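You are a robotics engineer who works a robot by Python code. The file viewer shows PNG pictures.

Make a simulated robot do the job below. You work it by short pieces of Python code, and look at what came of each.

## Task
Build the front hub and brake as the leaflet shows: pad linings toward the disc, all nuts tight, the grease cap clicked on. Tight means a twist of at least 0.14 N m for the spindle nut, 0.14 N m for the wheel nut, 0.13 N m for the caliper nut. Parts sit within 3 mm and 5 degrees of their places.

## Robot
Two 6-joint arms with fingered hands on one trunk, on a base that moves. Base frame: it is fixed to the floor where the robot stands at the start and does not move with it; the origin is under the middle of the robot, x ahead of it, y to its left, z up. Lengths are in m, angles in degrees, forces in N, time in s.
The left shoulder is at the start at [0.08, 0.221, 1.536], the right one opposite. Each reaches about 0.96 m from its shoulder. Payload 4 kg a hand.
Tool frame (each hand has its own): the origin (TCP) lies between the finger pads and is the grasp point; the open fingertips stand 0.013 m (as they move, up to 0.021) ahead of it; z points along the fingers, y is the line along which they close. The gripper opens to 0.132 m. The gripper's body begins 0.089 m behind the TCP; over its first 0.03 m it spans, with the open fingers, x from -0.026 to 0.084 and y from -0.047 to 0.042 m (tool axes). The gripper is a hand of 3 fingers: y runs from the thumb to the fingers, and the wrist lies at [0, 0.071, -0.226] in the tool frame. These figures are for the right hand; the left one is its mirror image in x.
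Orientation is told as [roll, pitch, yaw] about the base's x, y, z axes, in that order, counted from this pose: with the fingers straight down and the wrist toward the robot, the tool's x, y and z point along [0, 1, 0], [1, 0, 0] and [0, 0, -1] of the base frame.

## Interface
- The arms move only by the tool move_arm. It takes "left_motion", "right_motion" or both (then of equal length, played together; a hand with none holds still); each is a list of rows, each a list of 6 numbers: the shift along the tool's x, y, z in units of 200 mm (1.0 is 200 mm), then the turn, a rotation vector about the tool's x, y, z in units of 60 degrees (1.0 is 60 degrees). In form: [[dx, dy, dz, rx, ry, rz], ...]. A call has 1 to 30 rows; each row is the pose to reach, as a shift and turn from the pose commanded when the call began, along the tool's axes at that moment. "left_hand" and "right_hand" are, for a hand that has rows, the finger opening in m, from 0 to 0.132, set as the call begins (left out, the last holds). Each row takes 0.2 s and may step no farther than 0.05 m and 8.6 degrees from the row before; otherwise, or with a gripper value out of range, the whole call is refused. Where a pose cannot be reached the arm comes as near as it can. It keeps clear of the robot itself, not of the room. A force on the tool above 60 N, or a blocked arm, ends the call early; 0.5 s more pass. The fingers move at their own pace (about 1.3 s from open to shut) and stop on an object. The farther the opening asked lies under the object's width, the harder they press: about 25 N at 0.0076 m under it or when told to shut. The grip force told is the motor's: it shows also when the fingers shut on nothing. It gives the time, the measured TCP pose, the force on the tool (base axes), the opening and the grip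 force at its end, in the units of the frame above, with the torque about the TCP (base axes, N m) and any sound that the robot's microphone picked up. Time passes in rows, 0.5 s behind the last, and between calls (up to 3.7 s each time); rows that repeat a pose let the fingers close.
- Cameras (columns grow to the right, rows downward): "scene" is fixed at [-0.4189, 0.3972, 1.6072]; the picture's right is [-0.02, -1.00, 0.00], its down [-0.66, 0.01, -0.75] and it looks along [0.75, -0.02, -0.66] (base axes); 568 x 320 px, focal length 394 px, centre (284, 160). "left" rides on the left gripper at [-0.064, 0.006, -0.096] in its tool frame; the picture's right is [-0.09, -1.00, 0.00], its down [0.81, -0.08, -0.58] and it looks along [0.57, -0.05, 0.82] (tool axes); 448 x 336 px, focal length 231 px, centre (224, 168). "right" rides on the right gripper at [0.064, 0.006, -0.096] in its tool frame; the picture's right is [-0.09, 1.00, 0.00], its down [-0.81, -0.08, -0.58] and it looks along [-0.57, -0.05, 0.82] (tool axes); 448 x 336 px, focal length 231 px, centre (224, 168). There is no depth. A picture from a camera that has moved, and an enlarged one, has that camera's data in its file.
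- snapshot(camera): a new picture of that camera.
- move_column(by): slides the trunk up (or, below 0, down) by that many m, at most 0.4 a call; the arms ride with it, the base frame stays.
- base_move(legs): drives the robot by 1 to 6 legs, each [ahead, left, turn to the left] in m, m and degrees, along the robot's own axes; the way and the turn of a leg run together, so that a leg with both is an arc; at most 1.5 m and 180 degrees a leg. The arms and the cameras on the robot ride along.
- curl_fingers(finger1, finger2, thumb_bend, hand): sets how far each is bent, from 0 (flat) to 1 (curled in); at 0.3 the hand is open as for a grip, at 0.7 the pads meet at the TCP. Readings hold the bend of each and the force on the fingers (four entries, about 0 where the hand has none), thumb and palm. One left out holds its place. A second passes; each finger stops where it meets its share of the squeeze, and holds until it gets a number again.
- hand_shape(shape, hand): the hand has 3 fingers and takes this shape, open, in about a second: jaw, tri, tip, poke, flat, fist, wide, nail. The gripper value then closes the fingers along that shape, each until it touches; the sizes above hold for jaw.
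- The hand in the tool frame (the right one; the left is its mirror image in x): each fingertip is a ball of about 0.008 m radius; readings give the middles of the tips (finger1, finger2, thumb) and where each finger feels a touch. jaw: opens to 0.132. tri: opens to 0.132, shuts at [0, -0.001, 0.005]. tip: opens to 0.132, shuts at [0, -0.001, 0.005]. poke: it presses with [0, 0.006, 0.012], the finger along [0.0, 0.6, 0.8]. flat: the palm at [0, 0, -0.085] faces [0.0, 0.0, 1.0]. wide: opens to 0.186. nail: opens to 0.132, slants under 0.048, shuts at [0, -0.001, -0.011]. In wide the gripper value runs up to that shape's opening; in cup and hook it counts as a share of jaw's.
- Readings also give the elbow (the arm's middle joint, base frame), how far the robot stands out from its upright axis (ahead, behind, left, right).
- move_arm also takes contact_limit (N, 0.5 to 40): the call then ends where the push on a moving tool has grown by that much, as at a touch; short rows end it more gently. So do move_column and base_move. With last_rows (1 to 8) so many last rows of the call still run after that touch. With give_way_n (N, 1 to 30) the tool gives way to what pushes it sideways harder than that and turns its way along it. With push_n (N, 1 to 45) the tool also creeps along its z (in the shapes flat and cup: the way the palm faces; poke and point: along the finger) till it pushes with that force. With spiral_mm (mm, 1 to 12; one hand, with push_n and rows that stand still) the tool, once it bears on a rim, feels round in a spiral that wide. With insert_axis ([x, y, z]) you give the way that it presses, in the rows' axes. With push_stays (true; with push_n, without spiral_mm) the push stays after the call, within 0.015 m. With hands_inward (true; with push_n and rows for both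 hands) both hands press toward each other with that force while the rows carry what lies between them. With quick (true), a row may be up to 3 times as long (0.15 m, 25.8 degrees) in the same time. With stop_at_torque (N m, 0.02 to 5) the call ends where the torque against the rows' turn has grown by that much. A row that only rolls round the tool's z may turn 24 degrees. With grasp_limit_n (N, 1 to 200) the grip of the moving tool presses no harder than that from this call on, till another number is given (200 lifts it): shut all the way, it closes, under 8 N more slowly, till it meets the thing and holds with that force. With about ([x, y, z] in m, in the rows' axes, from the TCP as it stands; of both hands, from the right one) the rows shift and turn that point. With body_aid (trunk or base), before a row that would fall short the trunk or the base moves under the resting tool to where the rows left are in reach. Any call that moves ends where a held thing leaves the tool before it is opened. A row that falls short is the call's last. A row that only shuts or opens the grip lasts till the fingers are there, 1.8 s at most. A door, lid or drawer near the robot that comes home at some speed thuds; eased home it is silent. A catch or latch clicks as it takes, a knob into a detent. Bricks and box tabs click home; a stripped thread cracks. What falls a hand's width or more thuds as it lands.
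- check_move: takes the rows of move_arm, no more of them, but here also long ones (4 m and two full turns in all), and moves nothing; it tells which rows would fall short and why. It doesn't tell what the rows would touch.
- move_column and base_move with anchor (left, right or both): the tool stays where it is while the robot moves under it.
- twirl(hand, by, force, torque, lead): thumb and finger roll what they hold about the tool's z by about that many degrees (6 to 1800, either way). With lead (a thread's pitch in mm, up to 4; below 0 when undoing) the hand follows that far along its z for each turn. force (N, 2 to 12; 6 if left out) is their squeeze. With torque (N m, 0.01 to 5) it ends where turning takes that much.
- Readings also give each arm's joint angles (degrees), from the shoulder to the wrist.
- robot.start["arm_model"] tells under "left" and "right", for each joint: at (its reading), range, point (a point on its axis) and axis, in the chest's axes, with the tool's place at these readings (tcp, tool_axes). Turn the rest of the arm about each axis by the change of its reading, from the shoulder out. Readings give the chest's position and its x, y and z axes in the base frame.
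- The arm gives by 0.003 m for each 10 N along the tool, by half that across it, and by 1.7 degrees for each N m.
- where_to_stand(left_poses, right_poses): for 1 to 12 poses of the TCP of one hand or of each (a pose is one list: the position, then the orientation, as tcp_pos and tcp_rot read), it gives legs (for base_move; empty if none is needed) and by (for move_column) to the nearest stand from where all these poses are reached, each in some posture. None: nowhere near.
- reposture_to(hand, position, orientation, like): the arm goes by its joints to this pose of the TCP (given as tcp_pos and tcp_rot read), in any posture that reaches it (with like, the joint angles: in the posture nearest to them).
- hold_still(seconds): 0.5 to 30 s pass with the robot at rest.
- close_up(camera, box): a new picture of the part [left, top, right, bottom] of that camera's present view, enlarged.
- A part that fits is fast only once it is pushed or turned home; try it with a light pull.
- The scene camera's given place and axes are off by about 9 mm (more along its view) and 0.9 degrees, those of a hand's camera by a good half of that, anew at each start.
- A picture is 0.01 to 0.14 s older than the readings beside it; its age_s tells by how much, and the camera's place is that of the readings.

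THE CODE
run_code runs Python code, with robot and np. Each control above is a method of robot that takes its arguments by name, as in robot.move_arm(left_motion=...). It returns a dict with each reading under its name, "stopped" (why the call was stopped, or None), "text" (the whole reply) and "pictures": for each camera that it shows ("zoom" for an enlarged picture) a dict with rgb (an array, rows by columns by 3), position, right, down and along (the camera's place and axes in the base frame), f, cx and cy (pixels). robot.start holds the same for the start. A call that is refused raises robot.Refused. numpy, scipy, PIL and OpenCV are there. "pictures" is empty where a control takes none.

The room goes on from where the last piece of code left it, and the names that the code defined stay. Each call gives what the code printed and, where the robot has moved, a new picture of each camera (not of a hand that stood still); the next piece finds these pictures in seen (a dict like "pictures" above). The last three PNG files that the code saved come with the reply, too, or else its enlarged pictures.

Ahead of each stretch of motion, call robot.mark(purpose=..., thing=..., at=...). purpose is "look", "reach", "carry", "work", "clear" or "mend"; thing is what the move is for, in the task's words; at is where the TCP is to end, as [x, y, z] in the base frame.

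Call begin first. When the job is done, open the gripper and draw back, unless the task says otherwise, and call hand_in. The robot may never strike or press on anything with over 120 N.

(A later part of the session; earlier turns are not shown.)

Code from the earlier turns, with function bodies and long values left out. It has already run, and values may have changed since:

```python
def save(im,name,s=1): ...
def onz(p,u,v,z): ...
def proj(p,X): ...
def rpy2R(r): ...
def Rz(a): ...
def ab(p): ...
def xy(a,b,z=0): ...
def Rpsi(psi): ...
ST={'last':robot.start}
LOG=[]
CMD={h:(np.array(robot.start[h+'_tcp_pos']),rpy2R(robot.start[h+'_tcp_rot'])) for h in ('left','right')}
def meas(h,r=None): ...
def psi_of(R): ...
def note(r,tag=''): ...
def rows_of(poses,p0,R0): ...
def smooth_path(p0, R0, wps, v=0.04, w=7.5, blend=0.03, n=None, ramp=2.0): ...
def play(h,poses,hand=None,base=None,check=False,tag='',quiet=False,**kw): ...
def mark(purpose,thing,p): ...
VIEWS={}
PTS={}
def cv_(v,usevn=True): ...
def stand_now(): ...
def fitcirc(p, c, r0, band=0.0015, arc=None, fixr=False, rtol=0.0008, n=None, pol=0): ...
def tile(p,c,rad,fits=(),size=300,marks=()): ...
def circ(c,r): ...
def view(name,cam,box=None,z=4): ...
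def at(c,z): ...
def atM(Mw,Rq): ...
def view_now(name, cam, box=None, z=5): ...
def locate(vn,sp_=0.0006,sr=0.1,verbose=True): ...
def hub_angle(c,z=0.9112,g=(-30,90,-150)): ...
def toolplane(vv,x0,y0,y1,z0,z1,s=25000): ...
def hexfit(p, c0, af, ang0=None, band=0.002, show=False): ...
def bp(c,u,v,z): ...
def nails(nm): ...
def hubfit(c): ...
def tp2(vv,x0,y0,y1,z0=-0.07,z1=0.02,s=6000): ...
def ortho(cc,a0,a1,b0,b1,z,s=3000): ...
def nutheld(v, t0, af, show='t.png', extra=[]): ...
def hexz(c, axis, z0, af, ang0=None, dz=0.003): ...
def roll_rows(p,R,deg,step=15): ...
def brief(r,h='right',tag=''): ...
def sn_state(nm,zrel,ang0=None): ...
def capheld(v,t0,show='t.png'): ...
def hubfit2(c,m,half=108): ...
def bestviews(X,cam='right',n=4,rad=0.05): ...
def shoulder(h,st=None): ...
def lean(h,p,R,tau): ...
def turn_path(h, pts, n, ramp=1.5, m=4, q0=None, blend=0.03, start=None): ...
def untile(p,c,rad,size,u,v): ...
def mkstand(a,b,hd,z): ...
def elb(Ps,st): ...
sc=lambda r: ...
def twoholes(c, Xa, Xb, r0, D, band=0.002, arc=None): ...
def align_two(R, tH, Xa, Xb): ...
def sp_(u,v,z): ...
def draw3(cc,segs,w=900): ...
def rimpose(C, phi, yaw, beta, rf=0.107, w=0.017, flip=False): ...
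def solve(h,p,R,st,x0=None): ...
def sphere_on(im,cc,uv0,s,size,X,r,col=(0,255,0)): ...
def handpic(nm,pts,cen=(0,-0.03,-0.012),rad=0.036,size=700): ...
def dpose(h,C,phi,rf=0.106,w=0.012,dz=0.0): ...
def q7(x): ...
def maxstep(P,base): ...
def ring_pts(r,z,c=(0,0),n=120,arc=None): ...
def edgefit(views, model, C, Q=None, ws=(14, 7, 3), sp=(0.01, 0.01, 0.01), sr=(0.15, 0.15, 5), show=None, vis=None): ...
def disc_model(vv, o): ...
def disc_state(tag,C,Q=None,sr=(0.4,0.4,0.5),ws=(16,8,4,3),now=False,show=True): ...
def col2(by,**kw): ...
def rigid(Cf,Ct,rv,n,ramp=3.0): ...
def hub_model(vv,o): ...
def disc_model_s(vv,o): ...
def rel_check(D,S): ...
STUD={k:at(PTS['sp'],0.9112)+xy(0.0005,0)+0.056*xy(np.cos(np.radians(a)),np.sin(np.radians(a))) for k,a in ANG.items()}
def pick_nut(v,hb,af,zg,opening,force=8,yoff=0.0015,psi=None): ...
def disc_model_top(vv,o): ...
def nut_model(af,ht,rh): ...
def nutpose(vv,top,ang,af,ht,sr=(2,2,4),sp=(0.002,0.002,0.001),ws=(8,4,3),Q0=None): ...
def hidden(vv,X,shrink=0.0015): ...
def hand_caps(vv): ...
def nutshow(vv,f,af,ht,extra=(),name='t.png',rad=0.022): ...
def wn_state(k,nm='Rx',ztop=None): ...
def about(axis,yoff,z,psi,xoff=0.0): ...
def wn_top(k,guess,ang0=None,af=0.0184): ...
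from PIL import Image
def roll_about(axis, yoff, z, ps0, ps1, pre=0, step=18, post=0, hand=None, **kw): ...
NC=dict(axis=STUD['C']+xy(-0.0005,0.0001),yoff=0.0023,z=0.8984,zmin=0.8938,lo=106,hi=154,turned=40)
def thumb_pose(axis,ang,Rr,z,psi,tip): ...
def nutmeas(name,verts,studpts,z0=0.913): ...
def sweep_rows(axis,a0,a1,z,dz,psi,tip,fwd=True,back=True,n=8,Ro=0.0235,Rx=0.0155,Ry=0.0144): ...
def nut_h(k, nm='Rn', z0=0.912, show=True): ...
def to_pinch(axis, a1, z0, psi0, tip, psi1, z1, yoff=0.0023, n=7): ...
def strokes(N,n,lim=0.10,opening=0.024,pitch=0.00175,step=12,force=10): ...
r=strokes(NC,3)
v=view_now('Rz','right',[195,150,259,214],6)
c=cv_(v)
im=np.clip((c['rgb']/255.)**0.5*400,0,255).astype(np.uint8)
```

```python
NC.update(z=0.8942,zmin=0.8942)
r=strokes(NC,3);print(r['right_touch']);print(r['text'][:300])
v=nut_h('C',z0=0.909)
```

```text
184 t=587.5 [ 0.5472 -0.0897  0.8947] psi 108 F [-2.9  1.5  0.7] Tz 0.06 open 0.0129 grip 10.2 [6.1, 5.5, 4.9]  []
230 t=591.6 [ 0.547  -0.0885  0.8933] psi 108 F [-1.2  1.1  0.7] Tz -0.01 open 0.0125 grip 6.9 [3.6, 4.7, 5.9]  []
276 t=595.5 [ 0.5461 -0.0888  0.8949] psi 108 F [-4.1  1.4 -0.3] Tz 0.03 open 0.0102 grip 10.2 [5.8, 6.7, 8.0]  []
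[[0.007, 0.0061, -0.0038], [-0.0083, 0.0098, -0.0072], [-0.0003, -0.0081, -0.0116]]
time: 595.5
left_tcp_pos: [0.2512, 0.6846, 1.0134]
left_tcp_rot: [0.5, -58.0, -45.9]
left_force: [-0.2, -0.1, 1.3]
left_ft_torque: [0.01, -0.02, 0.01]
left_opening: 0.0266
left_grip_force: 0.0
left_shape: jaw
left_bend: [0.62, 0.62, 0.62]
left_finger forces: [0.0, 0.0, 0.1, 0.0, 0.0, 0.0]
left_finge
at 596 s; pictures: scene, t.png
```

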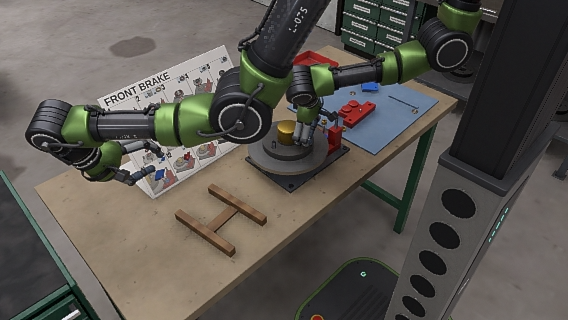

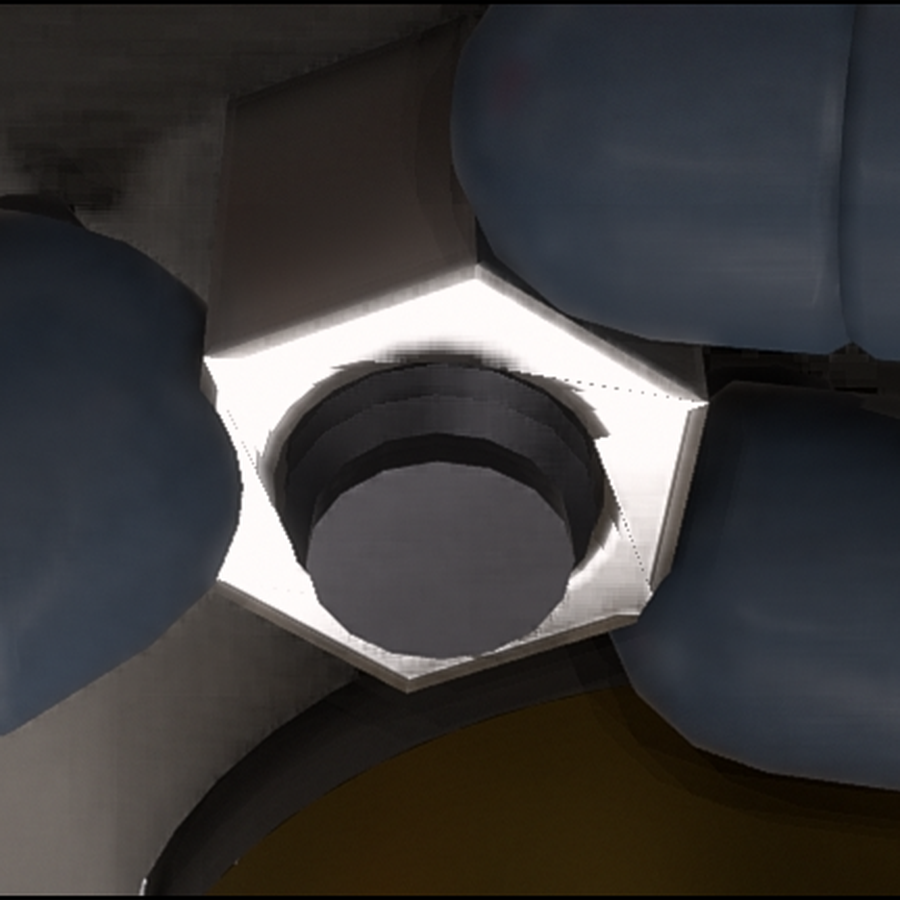

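```python
nutmeas('Rn',[(476,262),(708,401),(645,622),(408,693),(186,570),(203,358)],[(306,565),(575,562),(440,461),(440,658),(345,488),(540,492),(540,628),(345,632)],z0=0.9075)
nutmeas('Rn',[(476,262),(708,401),(645,622),(408,693)],[(306,565),(575,562),(440,461),(440,658),(345,488),(540,492),(540,628),(345,632)],z0=0.9075)
v,c,p,R,SC=wn_state('C');print(ab(SC))
# the hat's top edge, for its height against the stud's top
for z in (0.889,0.890,0.891,0.892):
    f=fitcirc(c,at(SC-STUD['C']+PTS['sp'],z+SC[2]-STUD['C'][2]),0.076,band=0.003,arc=(200,50),rtol=0.003)
    if f: print(z,ab(f['c']),round(f['r'],4),round(f['frac'],2))
save(tile(c,at(SC,0.90),0.04,[circ(SC,0.005)],800),'t.png')
```

```text
Rn centre [ 0.551  -0.0869] af 19.37 flat 35.1 top above stud -4.09 r 5.15 0.27 0.018
Rn centre [ 0.551 -0.087] af 19.55 flat 35.1 top above stud -4.09 r 5.16 0.21 0.062
[ 0.5495 -0.0875  0.9127]
0.889 [ 0.6007 -0.0594  0.8905] 0.0774 0.88
0.89 [ 0.5994 -0.0598  0.8915] 0.0766 0.89
0.891 [ 0.5983 -0.0602  0.8925] 0.0759 0.88
0.892 [ 0.5971 -0.0606  0.8935] 0.0752 0.9
at 596 s; pictures: t.png
```

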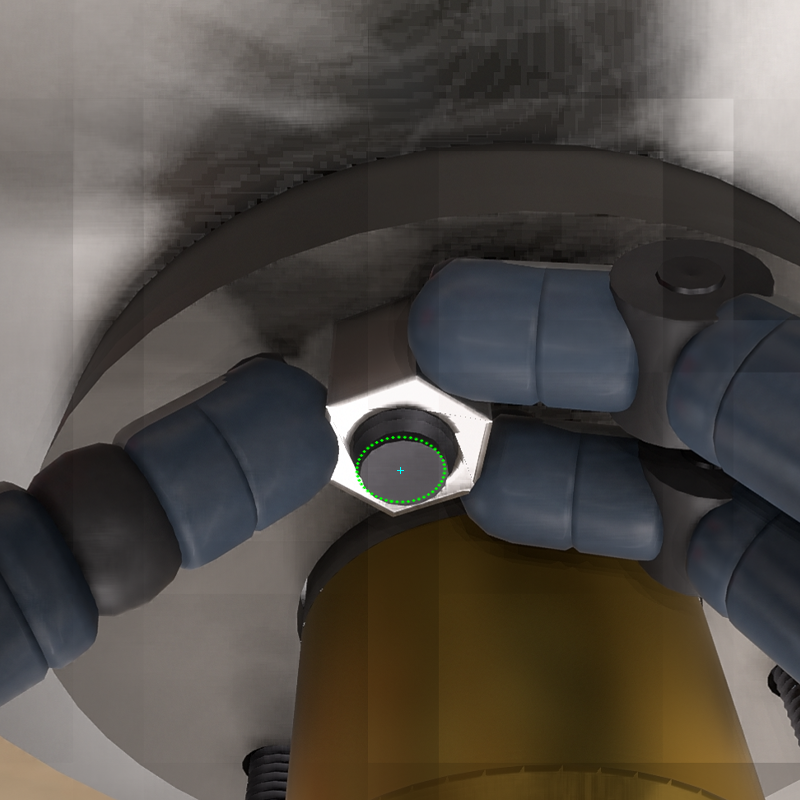

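```python
print(ab(p),(R.T@(SC-p)*1000).round(1))
print([k for k in VIEWS if k.startswith('R8')])
v=view_now('Rz','right',[180,255,220,305],6);a=cv_(v)['rgb']
v2=view_now('Rz2','right',[300,225,345,281],6);b=cv_(v2)['rgb']
g=lambda im:np.array(Image.fromarray(np.clip((im/255.)**0.6*330,0,255).astype(np.uint8)).resize((600,750),Image.LANCZOS))
Image.fromarray(np.hstack([g(a),g(b)])).save('t.png')
c86=cv_(VIEWS['R86']);save(np.hstack([tile(c86,at(STUD[k],0.90),0.02,[circ(STUD[k],0.005),circ(at(STUD[k],0.891),0.0068)],400) for k in 'ABC']),'u.png')
```

```text
[ 0.5484 -0.0895  0.8959] [ -1.8   1.6 -16.9]
['R8', 'R80', 'R81', 'R82', 'R83', 'R84', 'R85', 'R86']
at 596 s; pictures: t.png, u.png
```

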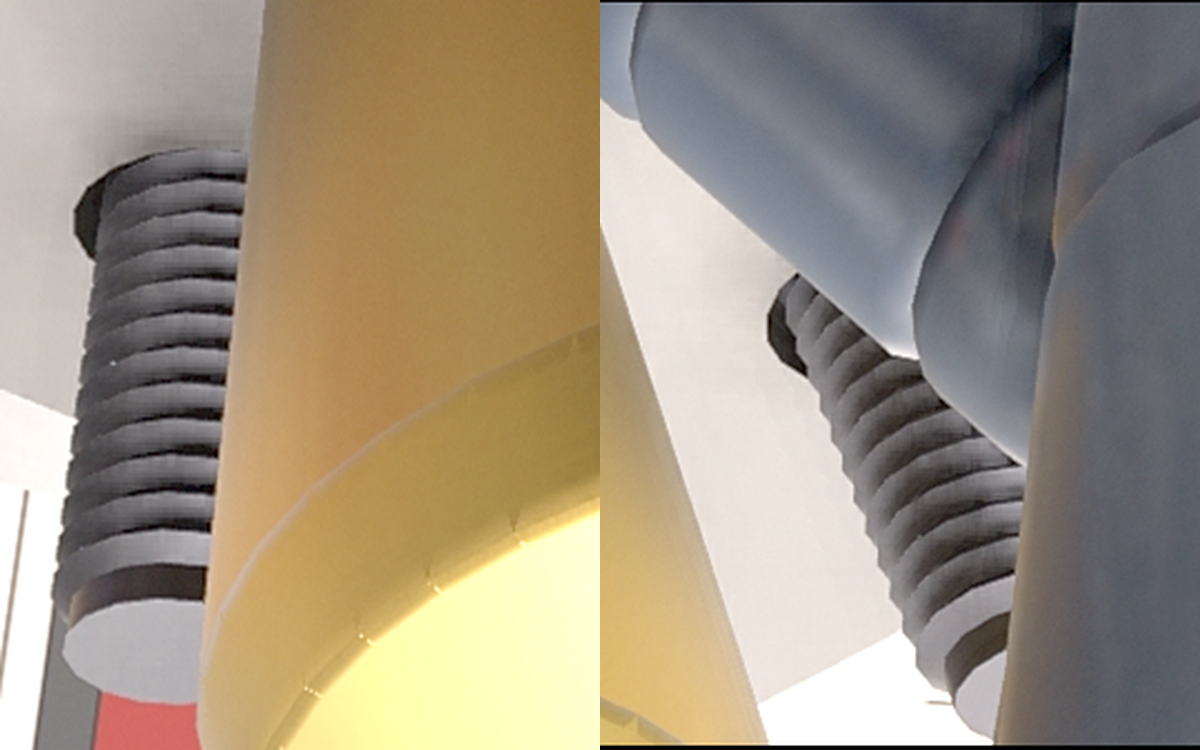

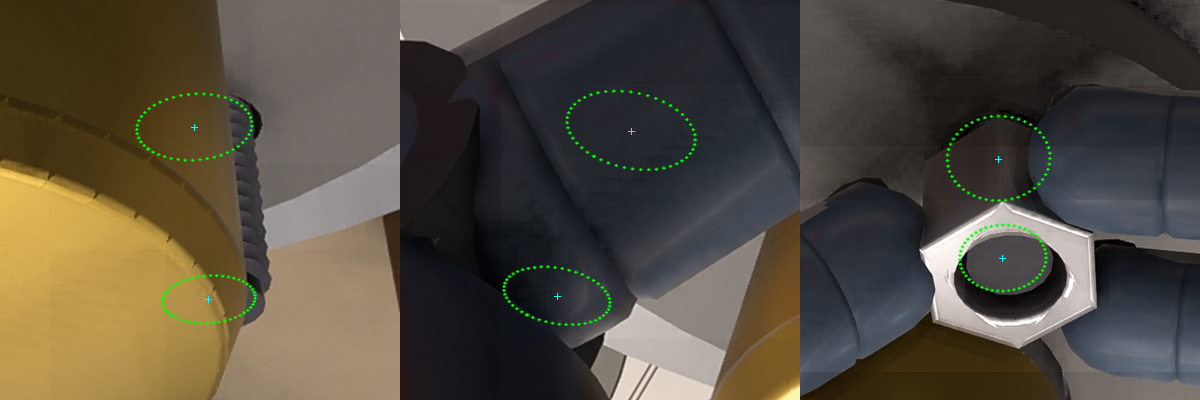

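```python
c=cv_(VIEWS['Rz']);s=c['rgb'].shape[1]/600
T=onz(c,150*s,651*s,0.9127);print(ab(T),ab(STUD['B']),np.linalg.norm(onz(c,62*s,645*s,0.9127)-T))
for z in np.arange(0.887,0.894,0.001): print(round(z,4),(proj(c,at(T,z))/s).round(0))
for y in (150,182,213,247,279,313,347,383,418,454,491,530):
    zz=np.arange(0.885,0.915,0.00005);d=at(c['position'],0)-at(T,0);d/=np.linalg.norm(d)
    e=[abs(proj(c,at(T+d*0.006,z))[1]/s-y) for z in zz];print(y,round(zz[np.argmin(e)],4),end='; ')
```

```text
[ 0.6485 -0.0898  0.9127] [ 0.6446 -0.0884  0.9112] 0.004144424389039378
0.887 [205. 150.]
0.888 [203. 168.]
0.889 [201. 185.]
0.89 [199. 203.]
0.891 [197. 221.]
0.892 [195. 239.]
0.893 [193. 257.]
0.894 [191. 275.]
150 0.8906; 182 0.8924; 213 0.8941; 247 0.8959; 279 0.8976; 313 0.8994; 347 0.9011; 383 0.9029; 418 0.9047; 454 0.9064; 491 0.9082; 530 0.91;
at 596 s; pictures: none, as the robot has not moved
```

```python
NC.update(z=0.8922,zmin=0.8922);NC['axis']=NC['axis']+xy(-0.0003,0)
r=strokes(NC,4);print(r['right_touch'])
v=nut_h('C',z0=0.908)
```

```text
322 t=598.7 [ 0.5458 -0.0912  0.8907] psi 108 F [-5.9 -0.   0.6] Tz 0.03 open 0.0093 grip 10.2 [6.0, 5.8, 5.7]  []
368 t=604.0 [ 0.5463 -0.088   0.8923] psi 108 F [0.9 2.2 0.6] Tz 0.07 open 0.0112 grip 10.2 [3.4, 7.4, 7.3] stopped in row 5 (right hand): the torque grew by the amount asked; the commanded pose is now the measured one []
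[[0.0064, 0.0048, -0.0085], [-0.0064, 0.0121, -0.005], [0.0012, -0.0084, -0.0116]]
at 604 s; pictures: scene, t.png
```

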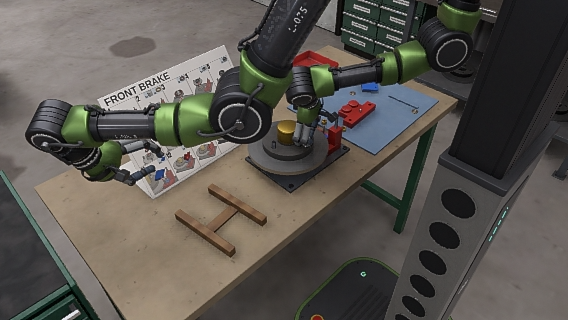

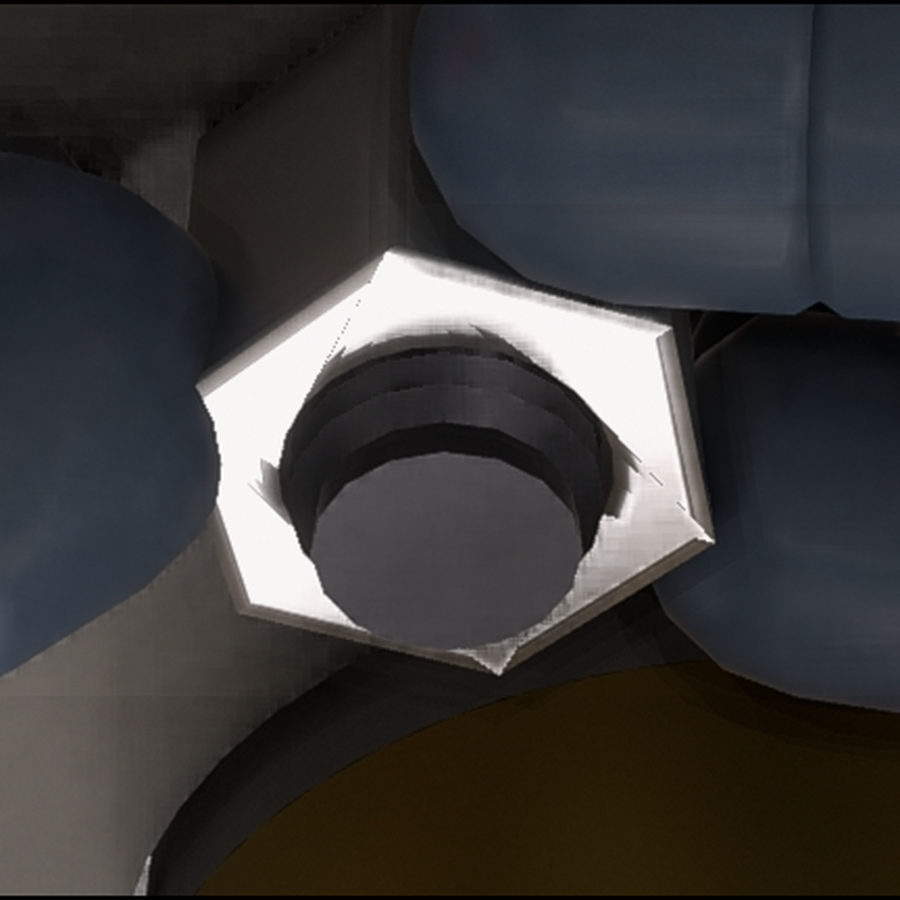

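```python
nutmeas('Rn',[(388,249),(675,323),(715,541),(498,675),(241,612),(196,387)],[(311,555),(582,553),(446,451),(446,650),(350,478),(546,482),(546,620),(352,622)],z0=0.9075)
# how the spindle nut was tightened
for tag,x,cm in LOG:
    if abs(x['right_ft_torque'][2])>0.1 and 'nail' in x.get('right_shape','') : print(round(x['time'],1),ab(np.array(x['right_tcp_pos'])),round(psi_of(rpy2R(x['right_tcp_rot'])),1),x['right_ft_torque'],x['right_force'],x['right_grip_force'],x['right_opening'],(x['stopped'] or '')[:60])
```

```text
Rn centre [ 0.5487 -0.0868] af -18.97 flat 53.3 top above stud -4.48 r 5.05 0.64 0.116
398.9 [ 0.5946 -0.062   0.9148] 137.9 [0.0, 0.09, 0.11] [0.2, -1.7, 1.7] 17.9 0.0211 stopped in row 4 (right hand): the torque grew by the amount
400.2 [ 0.5944 -0.0621  0.9148] 135.9 [-0.04, 0.04, 0.24] [0.8, -2.9, 1.0] 18.0 0.0209
at 604 s; pictures: none, as the robot has not moved
```

```python
def tighten(N,ps_min,goal=0.21,force=20,h='right'):
    p,R=meas(h);ps=psi_of(R);ps=ps_min+((ps-ps_min+180)%360-180);CMD[h]=(p,R) if ST['last']['stopped'] else CMD[h]
    p,R=CMD[h];ax_=p+R@np.array([0,N['yoff'],0]);T0=ST['last'][h+'_ft_torque'][2]
    r=roll_about(ax_,N['yoff'],p[2],ps,ps_min,pre=2,step=1.3,post=0,hand=0.0,grasp_limit_n=force,stop_at_torque=max(goal-T0-0.02,0.05));brief(r);print(r[h+'_touch'])
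    return r,ax_
r,ax_=tighten(NC,102.5)
```

```text
t=605.8 [ 0.546  -0.088   0.8921] psi 103 F [-1.9  1.3  0. ] Tz 0.17 open 0.0109 grip 19.5 [8.0, 13.8, 17.8]  []
[[0.0072, 0.0045, -0.0058], [-0.0063, 0.0117, -0.0032], [0.0011, -0.0078, -0.0136]]
at 606 s; pictures: scene, right
```

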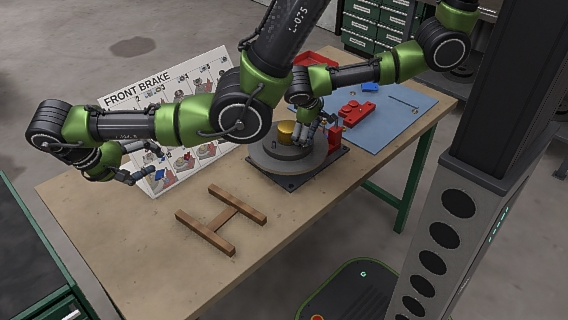

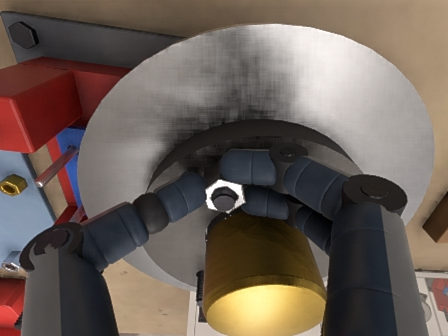

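```python
r=roll_about(ax_,0.0023,CMD['right'][0][2],102.5,101.0,pre=0,step=0.8,post=3);brief(r);print(r['right_touch'],r['right_ft_torque'],r['right_force'])
print([l for l in r['text'].split('\n') if 'mean' in l])
v=view_now('Rz','right',[195,150,295,250],6);c=cv_(v)
im=np.clip((c['rgb']/255.)**0.6*330,0,255).astype(np.uint8);Image.fromarray(im).resize((900,900),Image.LANCZOS).save('t.png')
```

```text
t=606.9 [ 0.5458 -0.088   0.8922] psi 101 F [-1.2  3.5 -0.7] Tz 0.21 open 0.0106 grip 19.4 [8.4, 14.4, 17.3]  []
[[0.0069, 0.0036, -0.006], [-0.0071, 0.0121, -0.0033], [0.0008, -0.0082, -0.0132]] [0.05, 0.14, 0.21] [-3.3, 1.7, -0.7]
['left_mean force: [0.08, -0.07, -0.51]', 'right_mean force: [-3.41, 0.91, 0.29]']
at 607 s; pictures: scene, t.png
```

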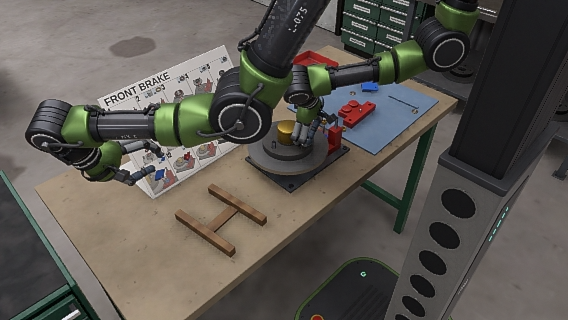

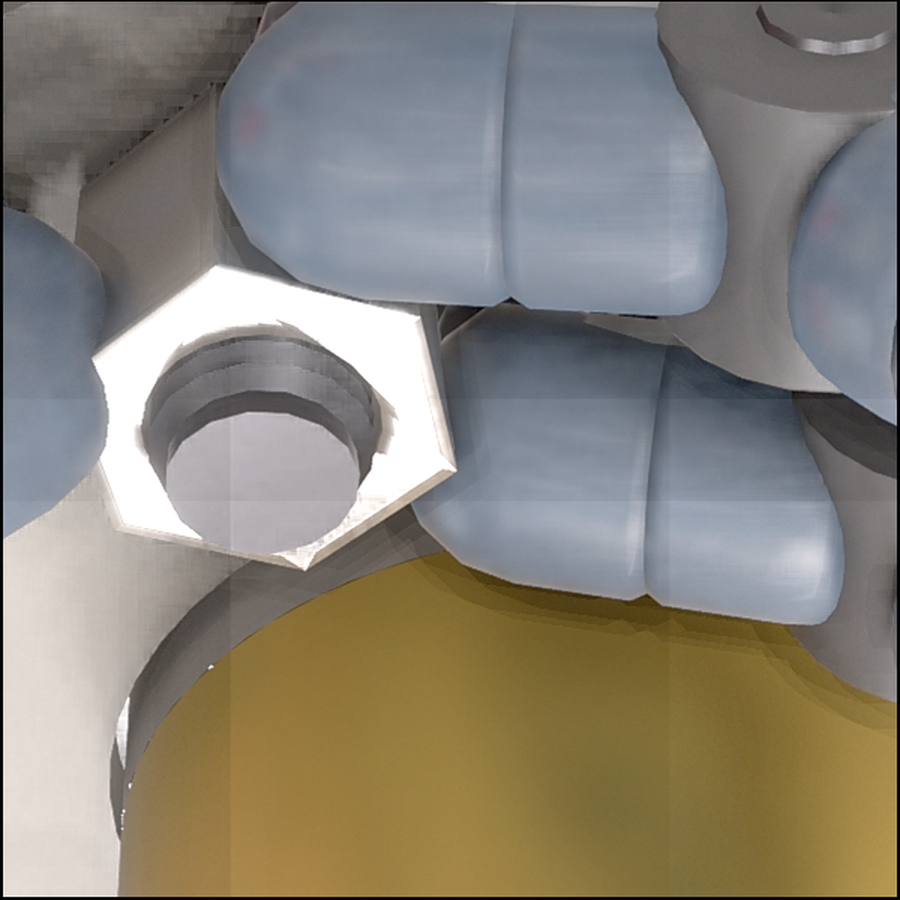

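```python
NC['axis']=ax_.copy()
r=roll_about(NC['axis'],0.0023,0.8925,101,153,pre=1,step=18,hand=0.024);brief(r)
r=roll_about(NC['axis'],0.0023,0.8925,153,127,pre=2,step=2.0,hand=0.0,grasp_limit_n=20,stop_at_torque=0.19);brief(r);print(r['right_touch'],r['right_ft_torque'])
v=nut_h('C',z0=0.908)
```

```text
t=609.0 [ 0.5492 -0.0885  0.8917] psi 153 F [-0.1  1.2  0. ] Tz -0.02 open 0.0247 grip 0.0 [0.0, 0.0, 0.1]  []
 t=613.8 [ 0.5457 -0.0898  0.8921] psi 127 F [-2.2 -1.3  0. ] Tz 0.09 open 0.0108 grip 20.2 [4.4, 11.6, 13.8]  []
[[0.0077, 0.0046, -0.0117], [-0.0066, 0.0107, -0.0048], [-0.0016, -0.0083, -0.0134]] [0.05, 0.08, 0.09]
at 614 s; pictures: scene, right, t.png
```

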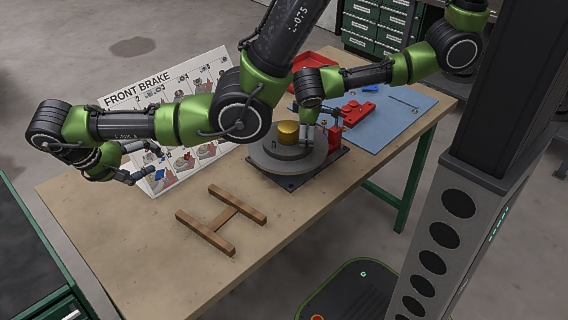

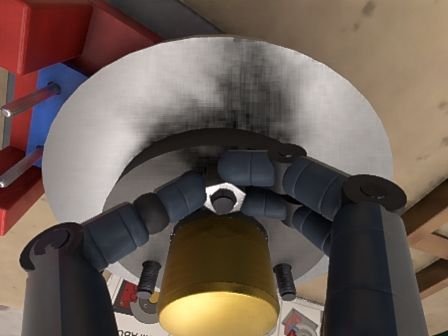

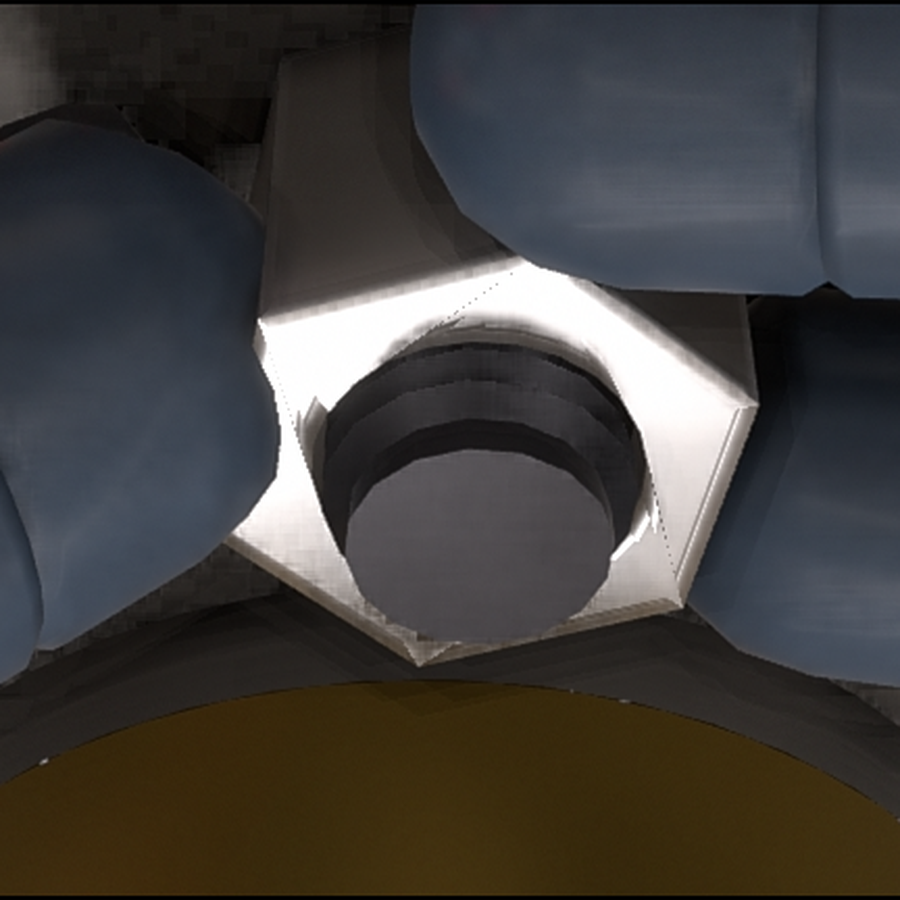

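```python
nutmeas('Rn',[(258,318),(530,256),(758,404),(684,608),(420,667)],[(346,545),(613,545),(480,448),(480,643),(385,474),(578,476),(578,612),(385,615)],z0=0.9075)
print(LOG[-1][1]['right_fingertips'])
```

```text
Rn centre [ 0.5484 -0.0858] af 19.02 flat 49.4 top above stud -4.14 r 5.01 0.15 0.028
[[0.0121, 0.0084, -0.0125], [-0.0121, 0.0153, -0.01], [-0.0001, -0.0136, -0.0134]]
at 614 s; pictures: none, as the robot has not moved
```

```python
nutmeas('Rz',[(215,266),(425,312),(457,468),(305,571),(116,527),(93,360)],[(166,480),(360,480),(262,411),(262,555),(195,428),(335,432),(335,530),(195,532)],z0=0.9075)
```

```text
Rz centre [ 0.5489 -0.0866] af -19.02 flat 47.0 top above stud -4.7 r 5.08 1.72 0.265
at 614 s; pictures: none, as the robot has not moved
```

```python
def reopen(axis,yoff,z,ps1,opening=0.024,step=20):
    # open first, then roll back, then a small shift onto the axis
    p0,R0=CMD['right'];off=np.array([0,yoff,0.]);q0=p0+R0@off;q1=at(axis,z);ps0=psi_of(R0);d=(ps1-ps0+90)%360-90;n=max(1,int(np.ceil(abs(d)/step-1e-6)))
    P=[(q0,R0)]+[(q0,R0@Rz(-d*k/n)) for k in range(1,n+1)]
    if np.linalg.norm(q1-q0)>0.0002 or np.linalg.norm(P[-1][1]-Rpsi(ps1))>0.004: P.append((q1,Rpsi(ps1)))
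    assert abs((psi_of(P[n][1])-ps1+180)%360-180)<1
    r=note(robot.move_arm(right_motion=rows_of(P,q0,R0),about=[0,float(yoff),0],right_hand=float(opening)))
    CMD['right']=meas('right',r) if r['stopped'] else (P[-1][0]-P[-1][1]@off,P[-1][1]);return r
def twist(yoff,deg,step,pre=0,post=0,hand=None,**kw):
    # clockwise roll about the nut's axis from the commanded pose
    p0,R0=CMD['right'];off=np.array([0,yoff,0.]);q0=p0+R0@off;n=int(np.ceil(abs(deg)/step-1e-6))
    P=[(q0,R0)]*pre+[(q0,R0@Rz(deg*k/n)) for k in range(1,n+1)];P+=[P[-1]]*post
    a={} if hand is None else dict(right_hand=float(hand))
    r=note(robot.move_arm(right_motion=rows_of(P,q0,R0),about=[0,float(yoff),0],**a,**kw))
    CMD['right']=meas('right',r) if r['stopped'] else (q0-P[-1][1]@off,P[-1][1]);return r
print(psi_of(Rpsi(100)@Rz(10)))
axC=NC['axis']+xy(-0.0004,-0.0002)
r=reopen(axC,0.0023,0.8922,159.5);brief(r)
r=twist(0.0023,2.5,1.3,pre=1,post=1,hand=0.0,grasp_limit_n=200);brief(r);print(r['right_touch'],r['right_ft_torque'])
v=nut_h('C',z0=0.908)
```

```text
90.0
 t=615.8 [ 0.5473 -0.0884  0.8919] psi 160 F [-0.3 -0.6  0. ] Tz -0.02 open 0.0236 grip 0.1 [0.1, 0.0, 0.0]  []
 t=617.6 [ 0.5472 -0.0887  0.8917] psi 157 F [1.7 3.4 0.7] Tz 0.06 open 0.0118 grip 24.9 [11.9, 16.0, 21.4]  []
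[[0.0075, 0.0054, -0.0075], [-0.007, 0.0077, -0.0044], [0.0008, -0.0109, -0.0125]] [-0.04, 0.21, 0.06]
at 618 s; pictures: scene, right, t.png
```

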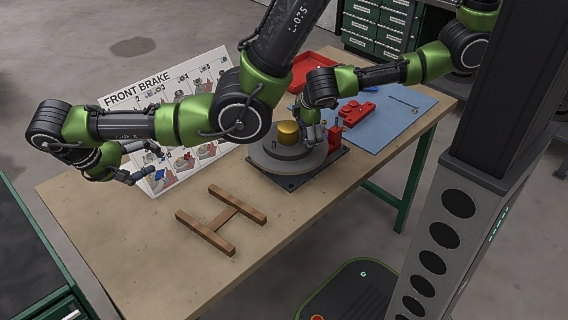

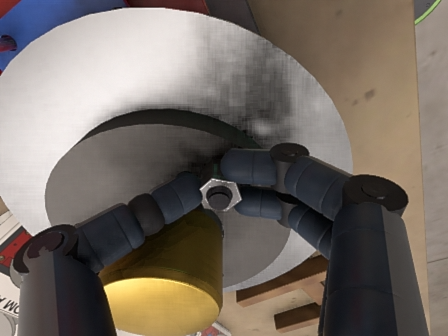

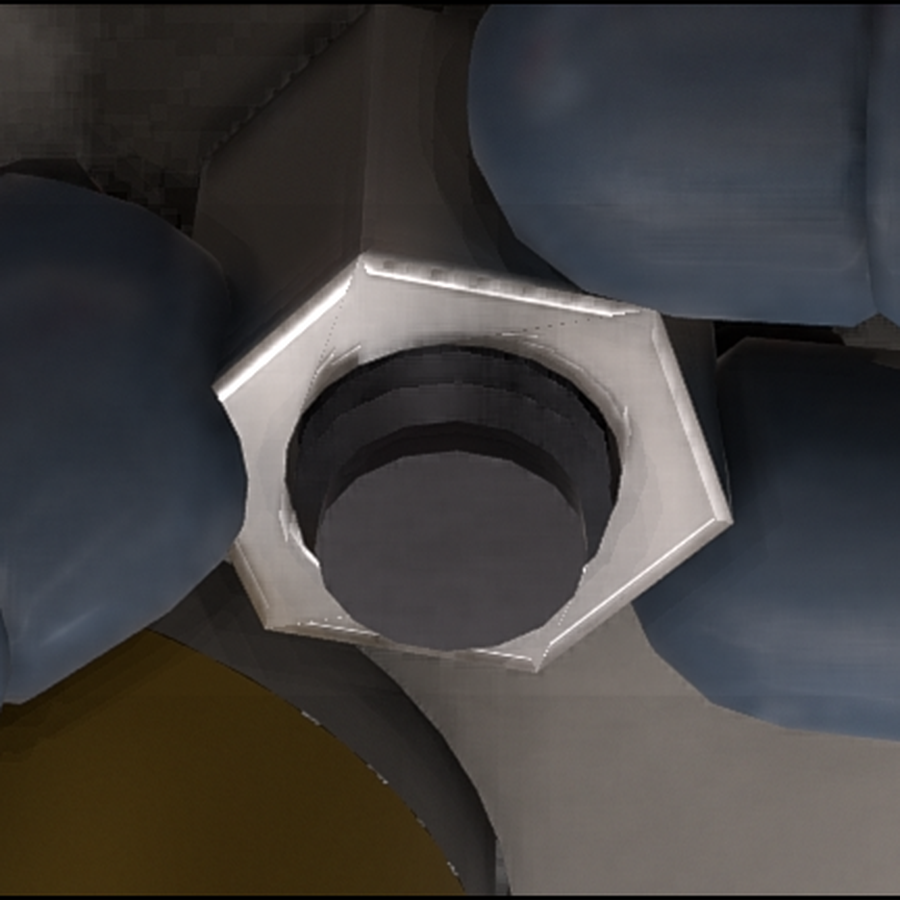

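```python
nutmeas('Rn',[(362,252),(658,309),(735,522),(537,674),(266,629),(212,390)],[(318,550),(586,548),(452,451),(452,650),(356,478),(552,480),(552,618),(358,620)],z0=0.9075)
for i in range(4):
    r=twist(0.0023,2.0,1.0,post=1);brief(r);print(r['right_touch'],r['right_ft_torque'])
    if r['right_ft_torque'][2]>0.2: break
v=nut_h('C',z0=0.908)
```

```text
Rn centre [ 0.548  -0.0861] af 19.06 flat 46.7 top above stud -4.6 r 5.04 2.23 0.203
 t=618.9 [ 0.5471 -0.0887  0.8917] psi 155 F [-0.4  0.6 -0.7] Tz 0.19 open 0.0119 grip 25.0 [16.6, 15.7, 22.7]  []
[[0.0069, 0.0048, -0.0054], [-0.0072, 0.0078, -0.0037], [0.0012, -0.0112, -0.0127]] [-0.06, 0.2, 0.19]
 t=619.7 [ 0.5473 -0.0887  0.8917] psi 154 F [-1.3 -0.4 -0.3] Tz 0.20 open 0.0119 grip 25.2 [18.0, 16.6, 22.0]  []
[[0.0073, 0.0047, -0.0051], [-0.0072, 0.0077, -0.0035], [0.0011, -0.0109, -0.0122]] [0.01, 0.2, 0.2]
 t=620.7 [ 0.5474 -0.0889  0.8918] psi 151 F [-3.  -0.2 -0.3] Tz 0.18 open 0.0118 grip 24.3 [17.8, 17.5, 20.7]  []
[[0.0071, 0.0051, -0.0069], [-0.0069, 0.0086, -0.0027], [0.0009, -0.0114, -0.0133]] [-0.09, 0.17, 0.18]
 t=621.8 [ 0.5472 -0.0887  0.8917] psi 149 F [-1.  -2.2  0.1] Tz 0.20 open 0.0118 grip 24.9 [17.4, 16.7, 22.0]  []
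[[0.0074, 0.0045, -0.0068], [-0.0066, 0.0077, -0.0028], [0.0011, -0.0112, -0.0133]] [-0.02, 0.21, 0.2]
at 622 s; pictures: scene, right, t.png
```

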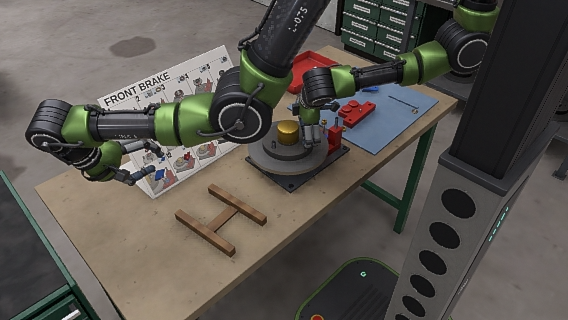

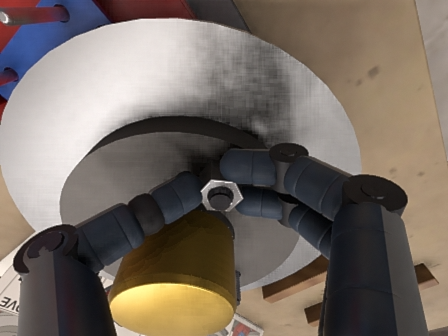

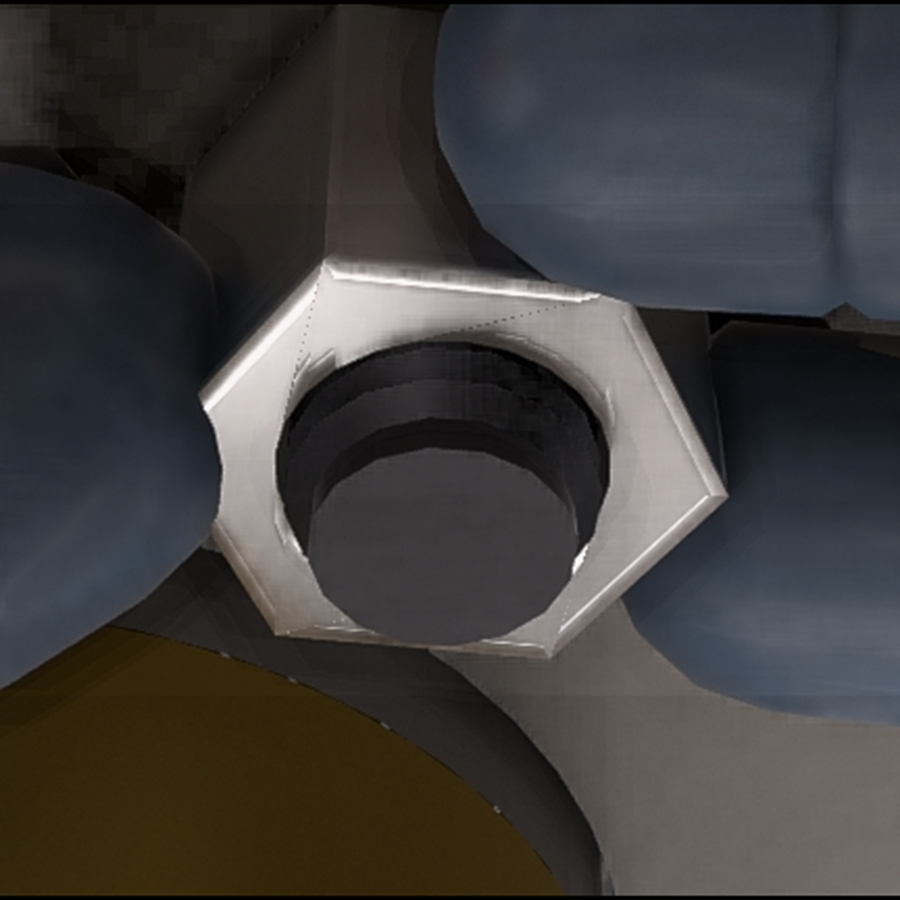

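```python
nutmeas('Rn',[(323,258),(632,299),(729,495),(550,658),(275,635),(196,405)],[(308,545),(579,545),(443,447),(443,645),(346,474),(543,477),(543,613),(348,615)],z0=0.9075)
st=stand_now();print(st,ab(PTS['wn1']),ab(PTS['wn3']))
for nm,P_,z,pss in (('wn1',PTS['wn1'],0.8085,(122.5,152,182.5)),('wn1',PTS['wn1'],0.85,(122.5,182.5)),('A',STUD['A'],0.892,(143,160,179,194)),('A',STUD['A'],0.95,(179,194)),('B',STUD['B'],0.892,(40,50,60,66,74,80)),('B',STUD['B'],0.95,(66,74)),('wn3',PTS['wn3'],0.8085,(42,102,162))):
    for ps in pss:
        q,m,pts=solve('right',at(P_,z),Rpsi(ps),st);print(nm,z,ps,q.round(0),round(m,1))
```

```text
Rn centre [ 0.5482 -0.0865] af 18.65 flat 44.0 top above stud -4.5 r 4.99 2.17 0.167
(np.float64(0.2104018313799143), np.float64(0.06313309490786632), np.float64(43.48862073926786), np.float64(1.581)) [ 0.7717 -0.3237  0.8239] [ 0.7084 -0.6575  0.8241]
wn1 0.8085 122.5 [ -7.  27.  26. -52. -48. -81.] 24.5
wn1 0.8085 152 [  -4.   19.   41.  -41.  -31. -118.] 38.9
wn1 0.8085 182.5 [  1.  16.  44.   6. -21. 172.] 0.2
wn1 0.85 122.5 [ -7.  19.  49. -44. -57. -94.] 47.0
wn1 0.85 182.5 [  1.  11.  59.   4. -31. 174.] -1.8
A 0.892 143 [-54.  12.  66. -40. -82. -82.] 33.4
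A 0.892 160 [-53.   9.  71. -40. -71. -96.] 43.6
A 0.892 179 [ -52.    5.   75.  -36.  -59. -114.] 55.1
A 0.892 194 [ -50.    3.   78.  -29.  -51. -131.] 40.7
A 0.95 179 [ -52.    4.   87.  -33.  -68. -120.] 47.3
A 0.95 194 [ -50.    1.   89.  -26.  -60. -137.] 35.0
B 0.892 40 [ -33.   24.   48.   -5. -112.   -7.] 2.6
B 0.892 50 [ -35.   24.   49.  -10. -112.  -16.] 3.4
B 0.892 60 [ -36.   23.   51.  -16. -110.  -25.] 4.7
B 0.892 66 [ -37.   22.   52.  -19. -109.  -30.] 5.9
B 0.892 74 [ -38.   21.   53.  -23. -107.  -37.] 7.8
B 0.892 80 [ -38.   20.   55.  -26. -106.  -42.] 9.5
B 0.95 66 [ -37.   19.   67.  -21. -120.  -34.] -5.2
B 0.95 74 [ -38.   18.   68.  -25. -118.  -42.] -2.8
wn3 0.8085 42 [0. 0. 0. 0. 0. 0.] -999
wn3 0.8085 102 [0. 0. 0. 0. 0. 0.] -999
wn3 0.8085 162 [0. 0. 0. 0. 0. 0.] -999
at 622 s; pictures: none, as the robot has not moved
```

```python
p0,R0=CMD['right']
hv=(at(PTS['wn1'],0.848),Rpsi(122.5))
mark('clear','first wheel nut',at(p0,0.95))
P=[(p0,R0)]+smooth_path(p0,R0,[(at(p0+xy(-0.003,-0.004),0.925),Rpsi(145)),(xy(0.565,-0.125,0.957),Rpsi(140)),(xy(0.70,-0.25,0.957),Rpsi(128)),(at(PTS['wn1'],0.89),Rpsi(122.5)),hv],v=0.034,blend=0.02,ramp=2.5)
t=robot.check_move(right_motion=rows_of(P,p0,R0))['text'];print(len(P),t[:200])
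print([tuple(ab(q[0]).round(3)) for q in P])
assert 'every row' in t
mark('reach','second wheel nut',at(PTS['wn1'],0.8085))
r=play('right',P,hand=0.030)
v=view('R87','right',[130,110,330,290],5);c=cv_(v);hb=hexfit(c,at(PTS['wn1'],0.8242),0.0187,None,band=0.005)
print(ab(hb['c']),hb['ang'],hb['af'],hb['score']);save(tile(c,hb['c'],0.03,[],700,hb['V']),'t.png')
```

```text
17 every row is in reach
right fingertips at the last pose, as now bent (base frame): [[0.772, 0.286, 0.86], [0.773, 0.311, 0.858], [0.799, 0.292, 0.861]]
[(np.float64(0.547), np.float64(-0.087), np.float64(0.892)), (np.float64(0.547), np.float64(-0.088), np.float64(0.899)), (np.float64(0.546), np.float64(-0.092), np.float64(0.917)), (np.float64(0.554), np.float64(-0.106), np.float64(0.939)), (np.float64(0.569), np.float64(-0.128), np.float64(0.955)), (np.float64(0.591), np.float64(-0.15), np.float64(0.957)), (np.float64(0.615), np.float64(-0.171), np.float64(0.957)), (np.float64(0.639), np.float64(-0.193), np.float64(0.957)), (np.float64(0.662), np.float64(-0.215), np.float64(0.957)), (np.float64(0.686), np.float64(-0.237), np.float64(0.957)), (np.float64(0.707), np.float64(-0.257), np.float64(0.95)), (np.float64(0.726), np.float64(-0.277), np.float64(0.933)), (np.float64(0.745), np.float64(-0.296), np.float64(0.915)), (np.float64(0.763), np.float64(-0.315), np.float64(0.897)), (np.float64(0.771), np.float64(-0.323), np.float64(0.873)), (np.float64(0.772), np.float64(-0.324), np.float64(0.854)), (np.float64(0.772), np.float64(-0.324), np.float64(0.848))]
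t=626.5 right ab [ 0.7729 -0.3249  0.8491] psi 122.6 tilt [ 0.11 -0.17] F [-0.6 -0.1  0.7] T [-0.013 -0.029  0.01 ] open 0.0299 grip 0.0
   tips [[0.0121, 0.0245, -0.0108], [-0.0118, 0.0232, -0.0113], [0.0006, -0.0239, -0.0125]] ff [0.0, 0.0, 0.1, 0.1, 0.0, 0.0] q [-6.9, 17.7, 0.0, 50.8, -43.7, -57.0, -94.9]
[ 0.7726 -0.3236  0.8242] 3.0018476736894604 0.018164548917042674 2.0069754123687744
at 627 s; pictures: scene, right, t.png
```

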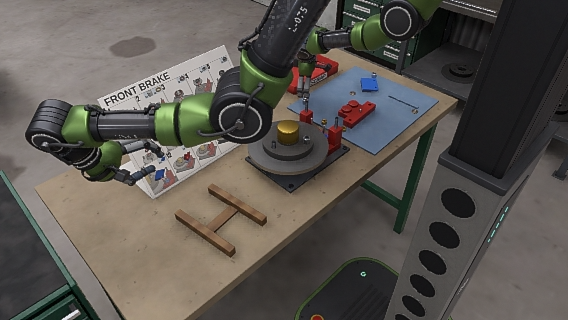

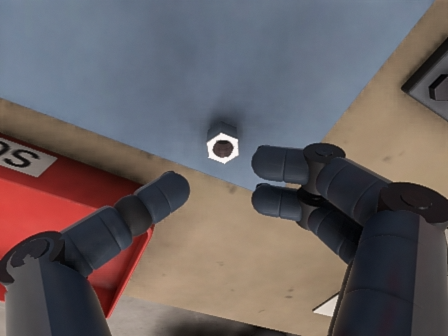

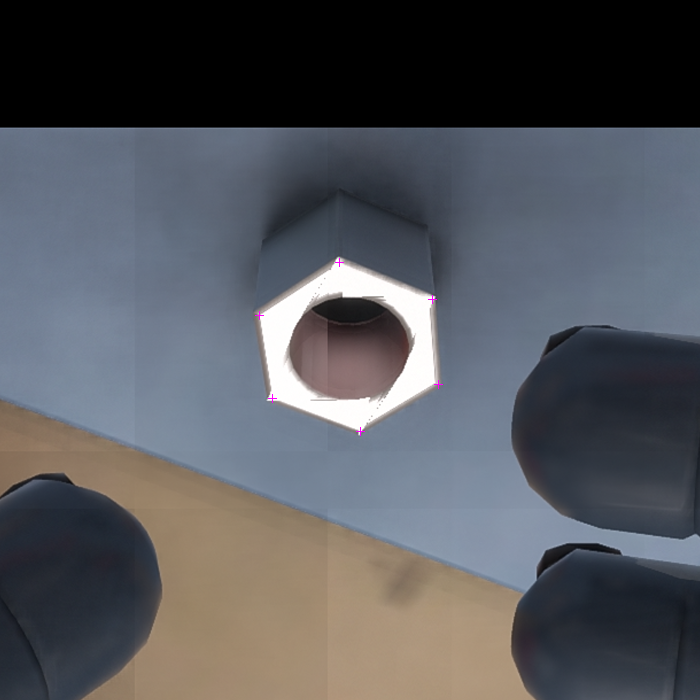

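```python
v,h_,nt=pick_nut(v,hb,0.0183,0.8085,0.030)
print(nt)
```

```text
t=628.0 [ 0.7718 -0.3255  0.8077] psi 123 F [ 0.7 -0.3  0.3] Tz 0.00 open 0.0299 grip 0.0 [0.0, 0.1, 0.0]  []
t=629.6 right ab [ 0.7716 -0.3255  0.8077] psi 122.7 tilt [-0.41  0.09] F [-0.4  0.3  0.4] T [-0.007 -0.021 -0.04 ] open 0.0126 grip 7.6
   tips [[0.0117, 0.0157, -0.0112], [-0.0113, 0.0141, -0.0103], [0.0003, -0.0124, -0.013]] ff [3.8, 4.1, 0.0, 0.0, 6.2, 0.1] q [-6.7, 25.3, 0.0, 30.6, -50.3, -48.4, -83.9]
   >> right_touch: [[0.0059, 0.0107, -0.0088], [-0.0056, 0.0096, -0.0079], [0.0006, -0.0063, -0.0121]]
nut in tool [ -0.22   3.7  -16.35] by width [  1.09   3.79 -17.83] ang rel 5.1 af 18.64 score 1.74
[-0.0002  0.0037 -0.0164]
at 630 s; pictures: scene, right, t.png
```

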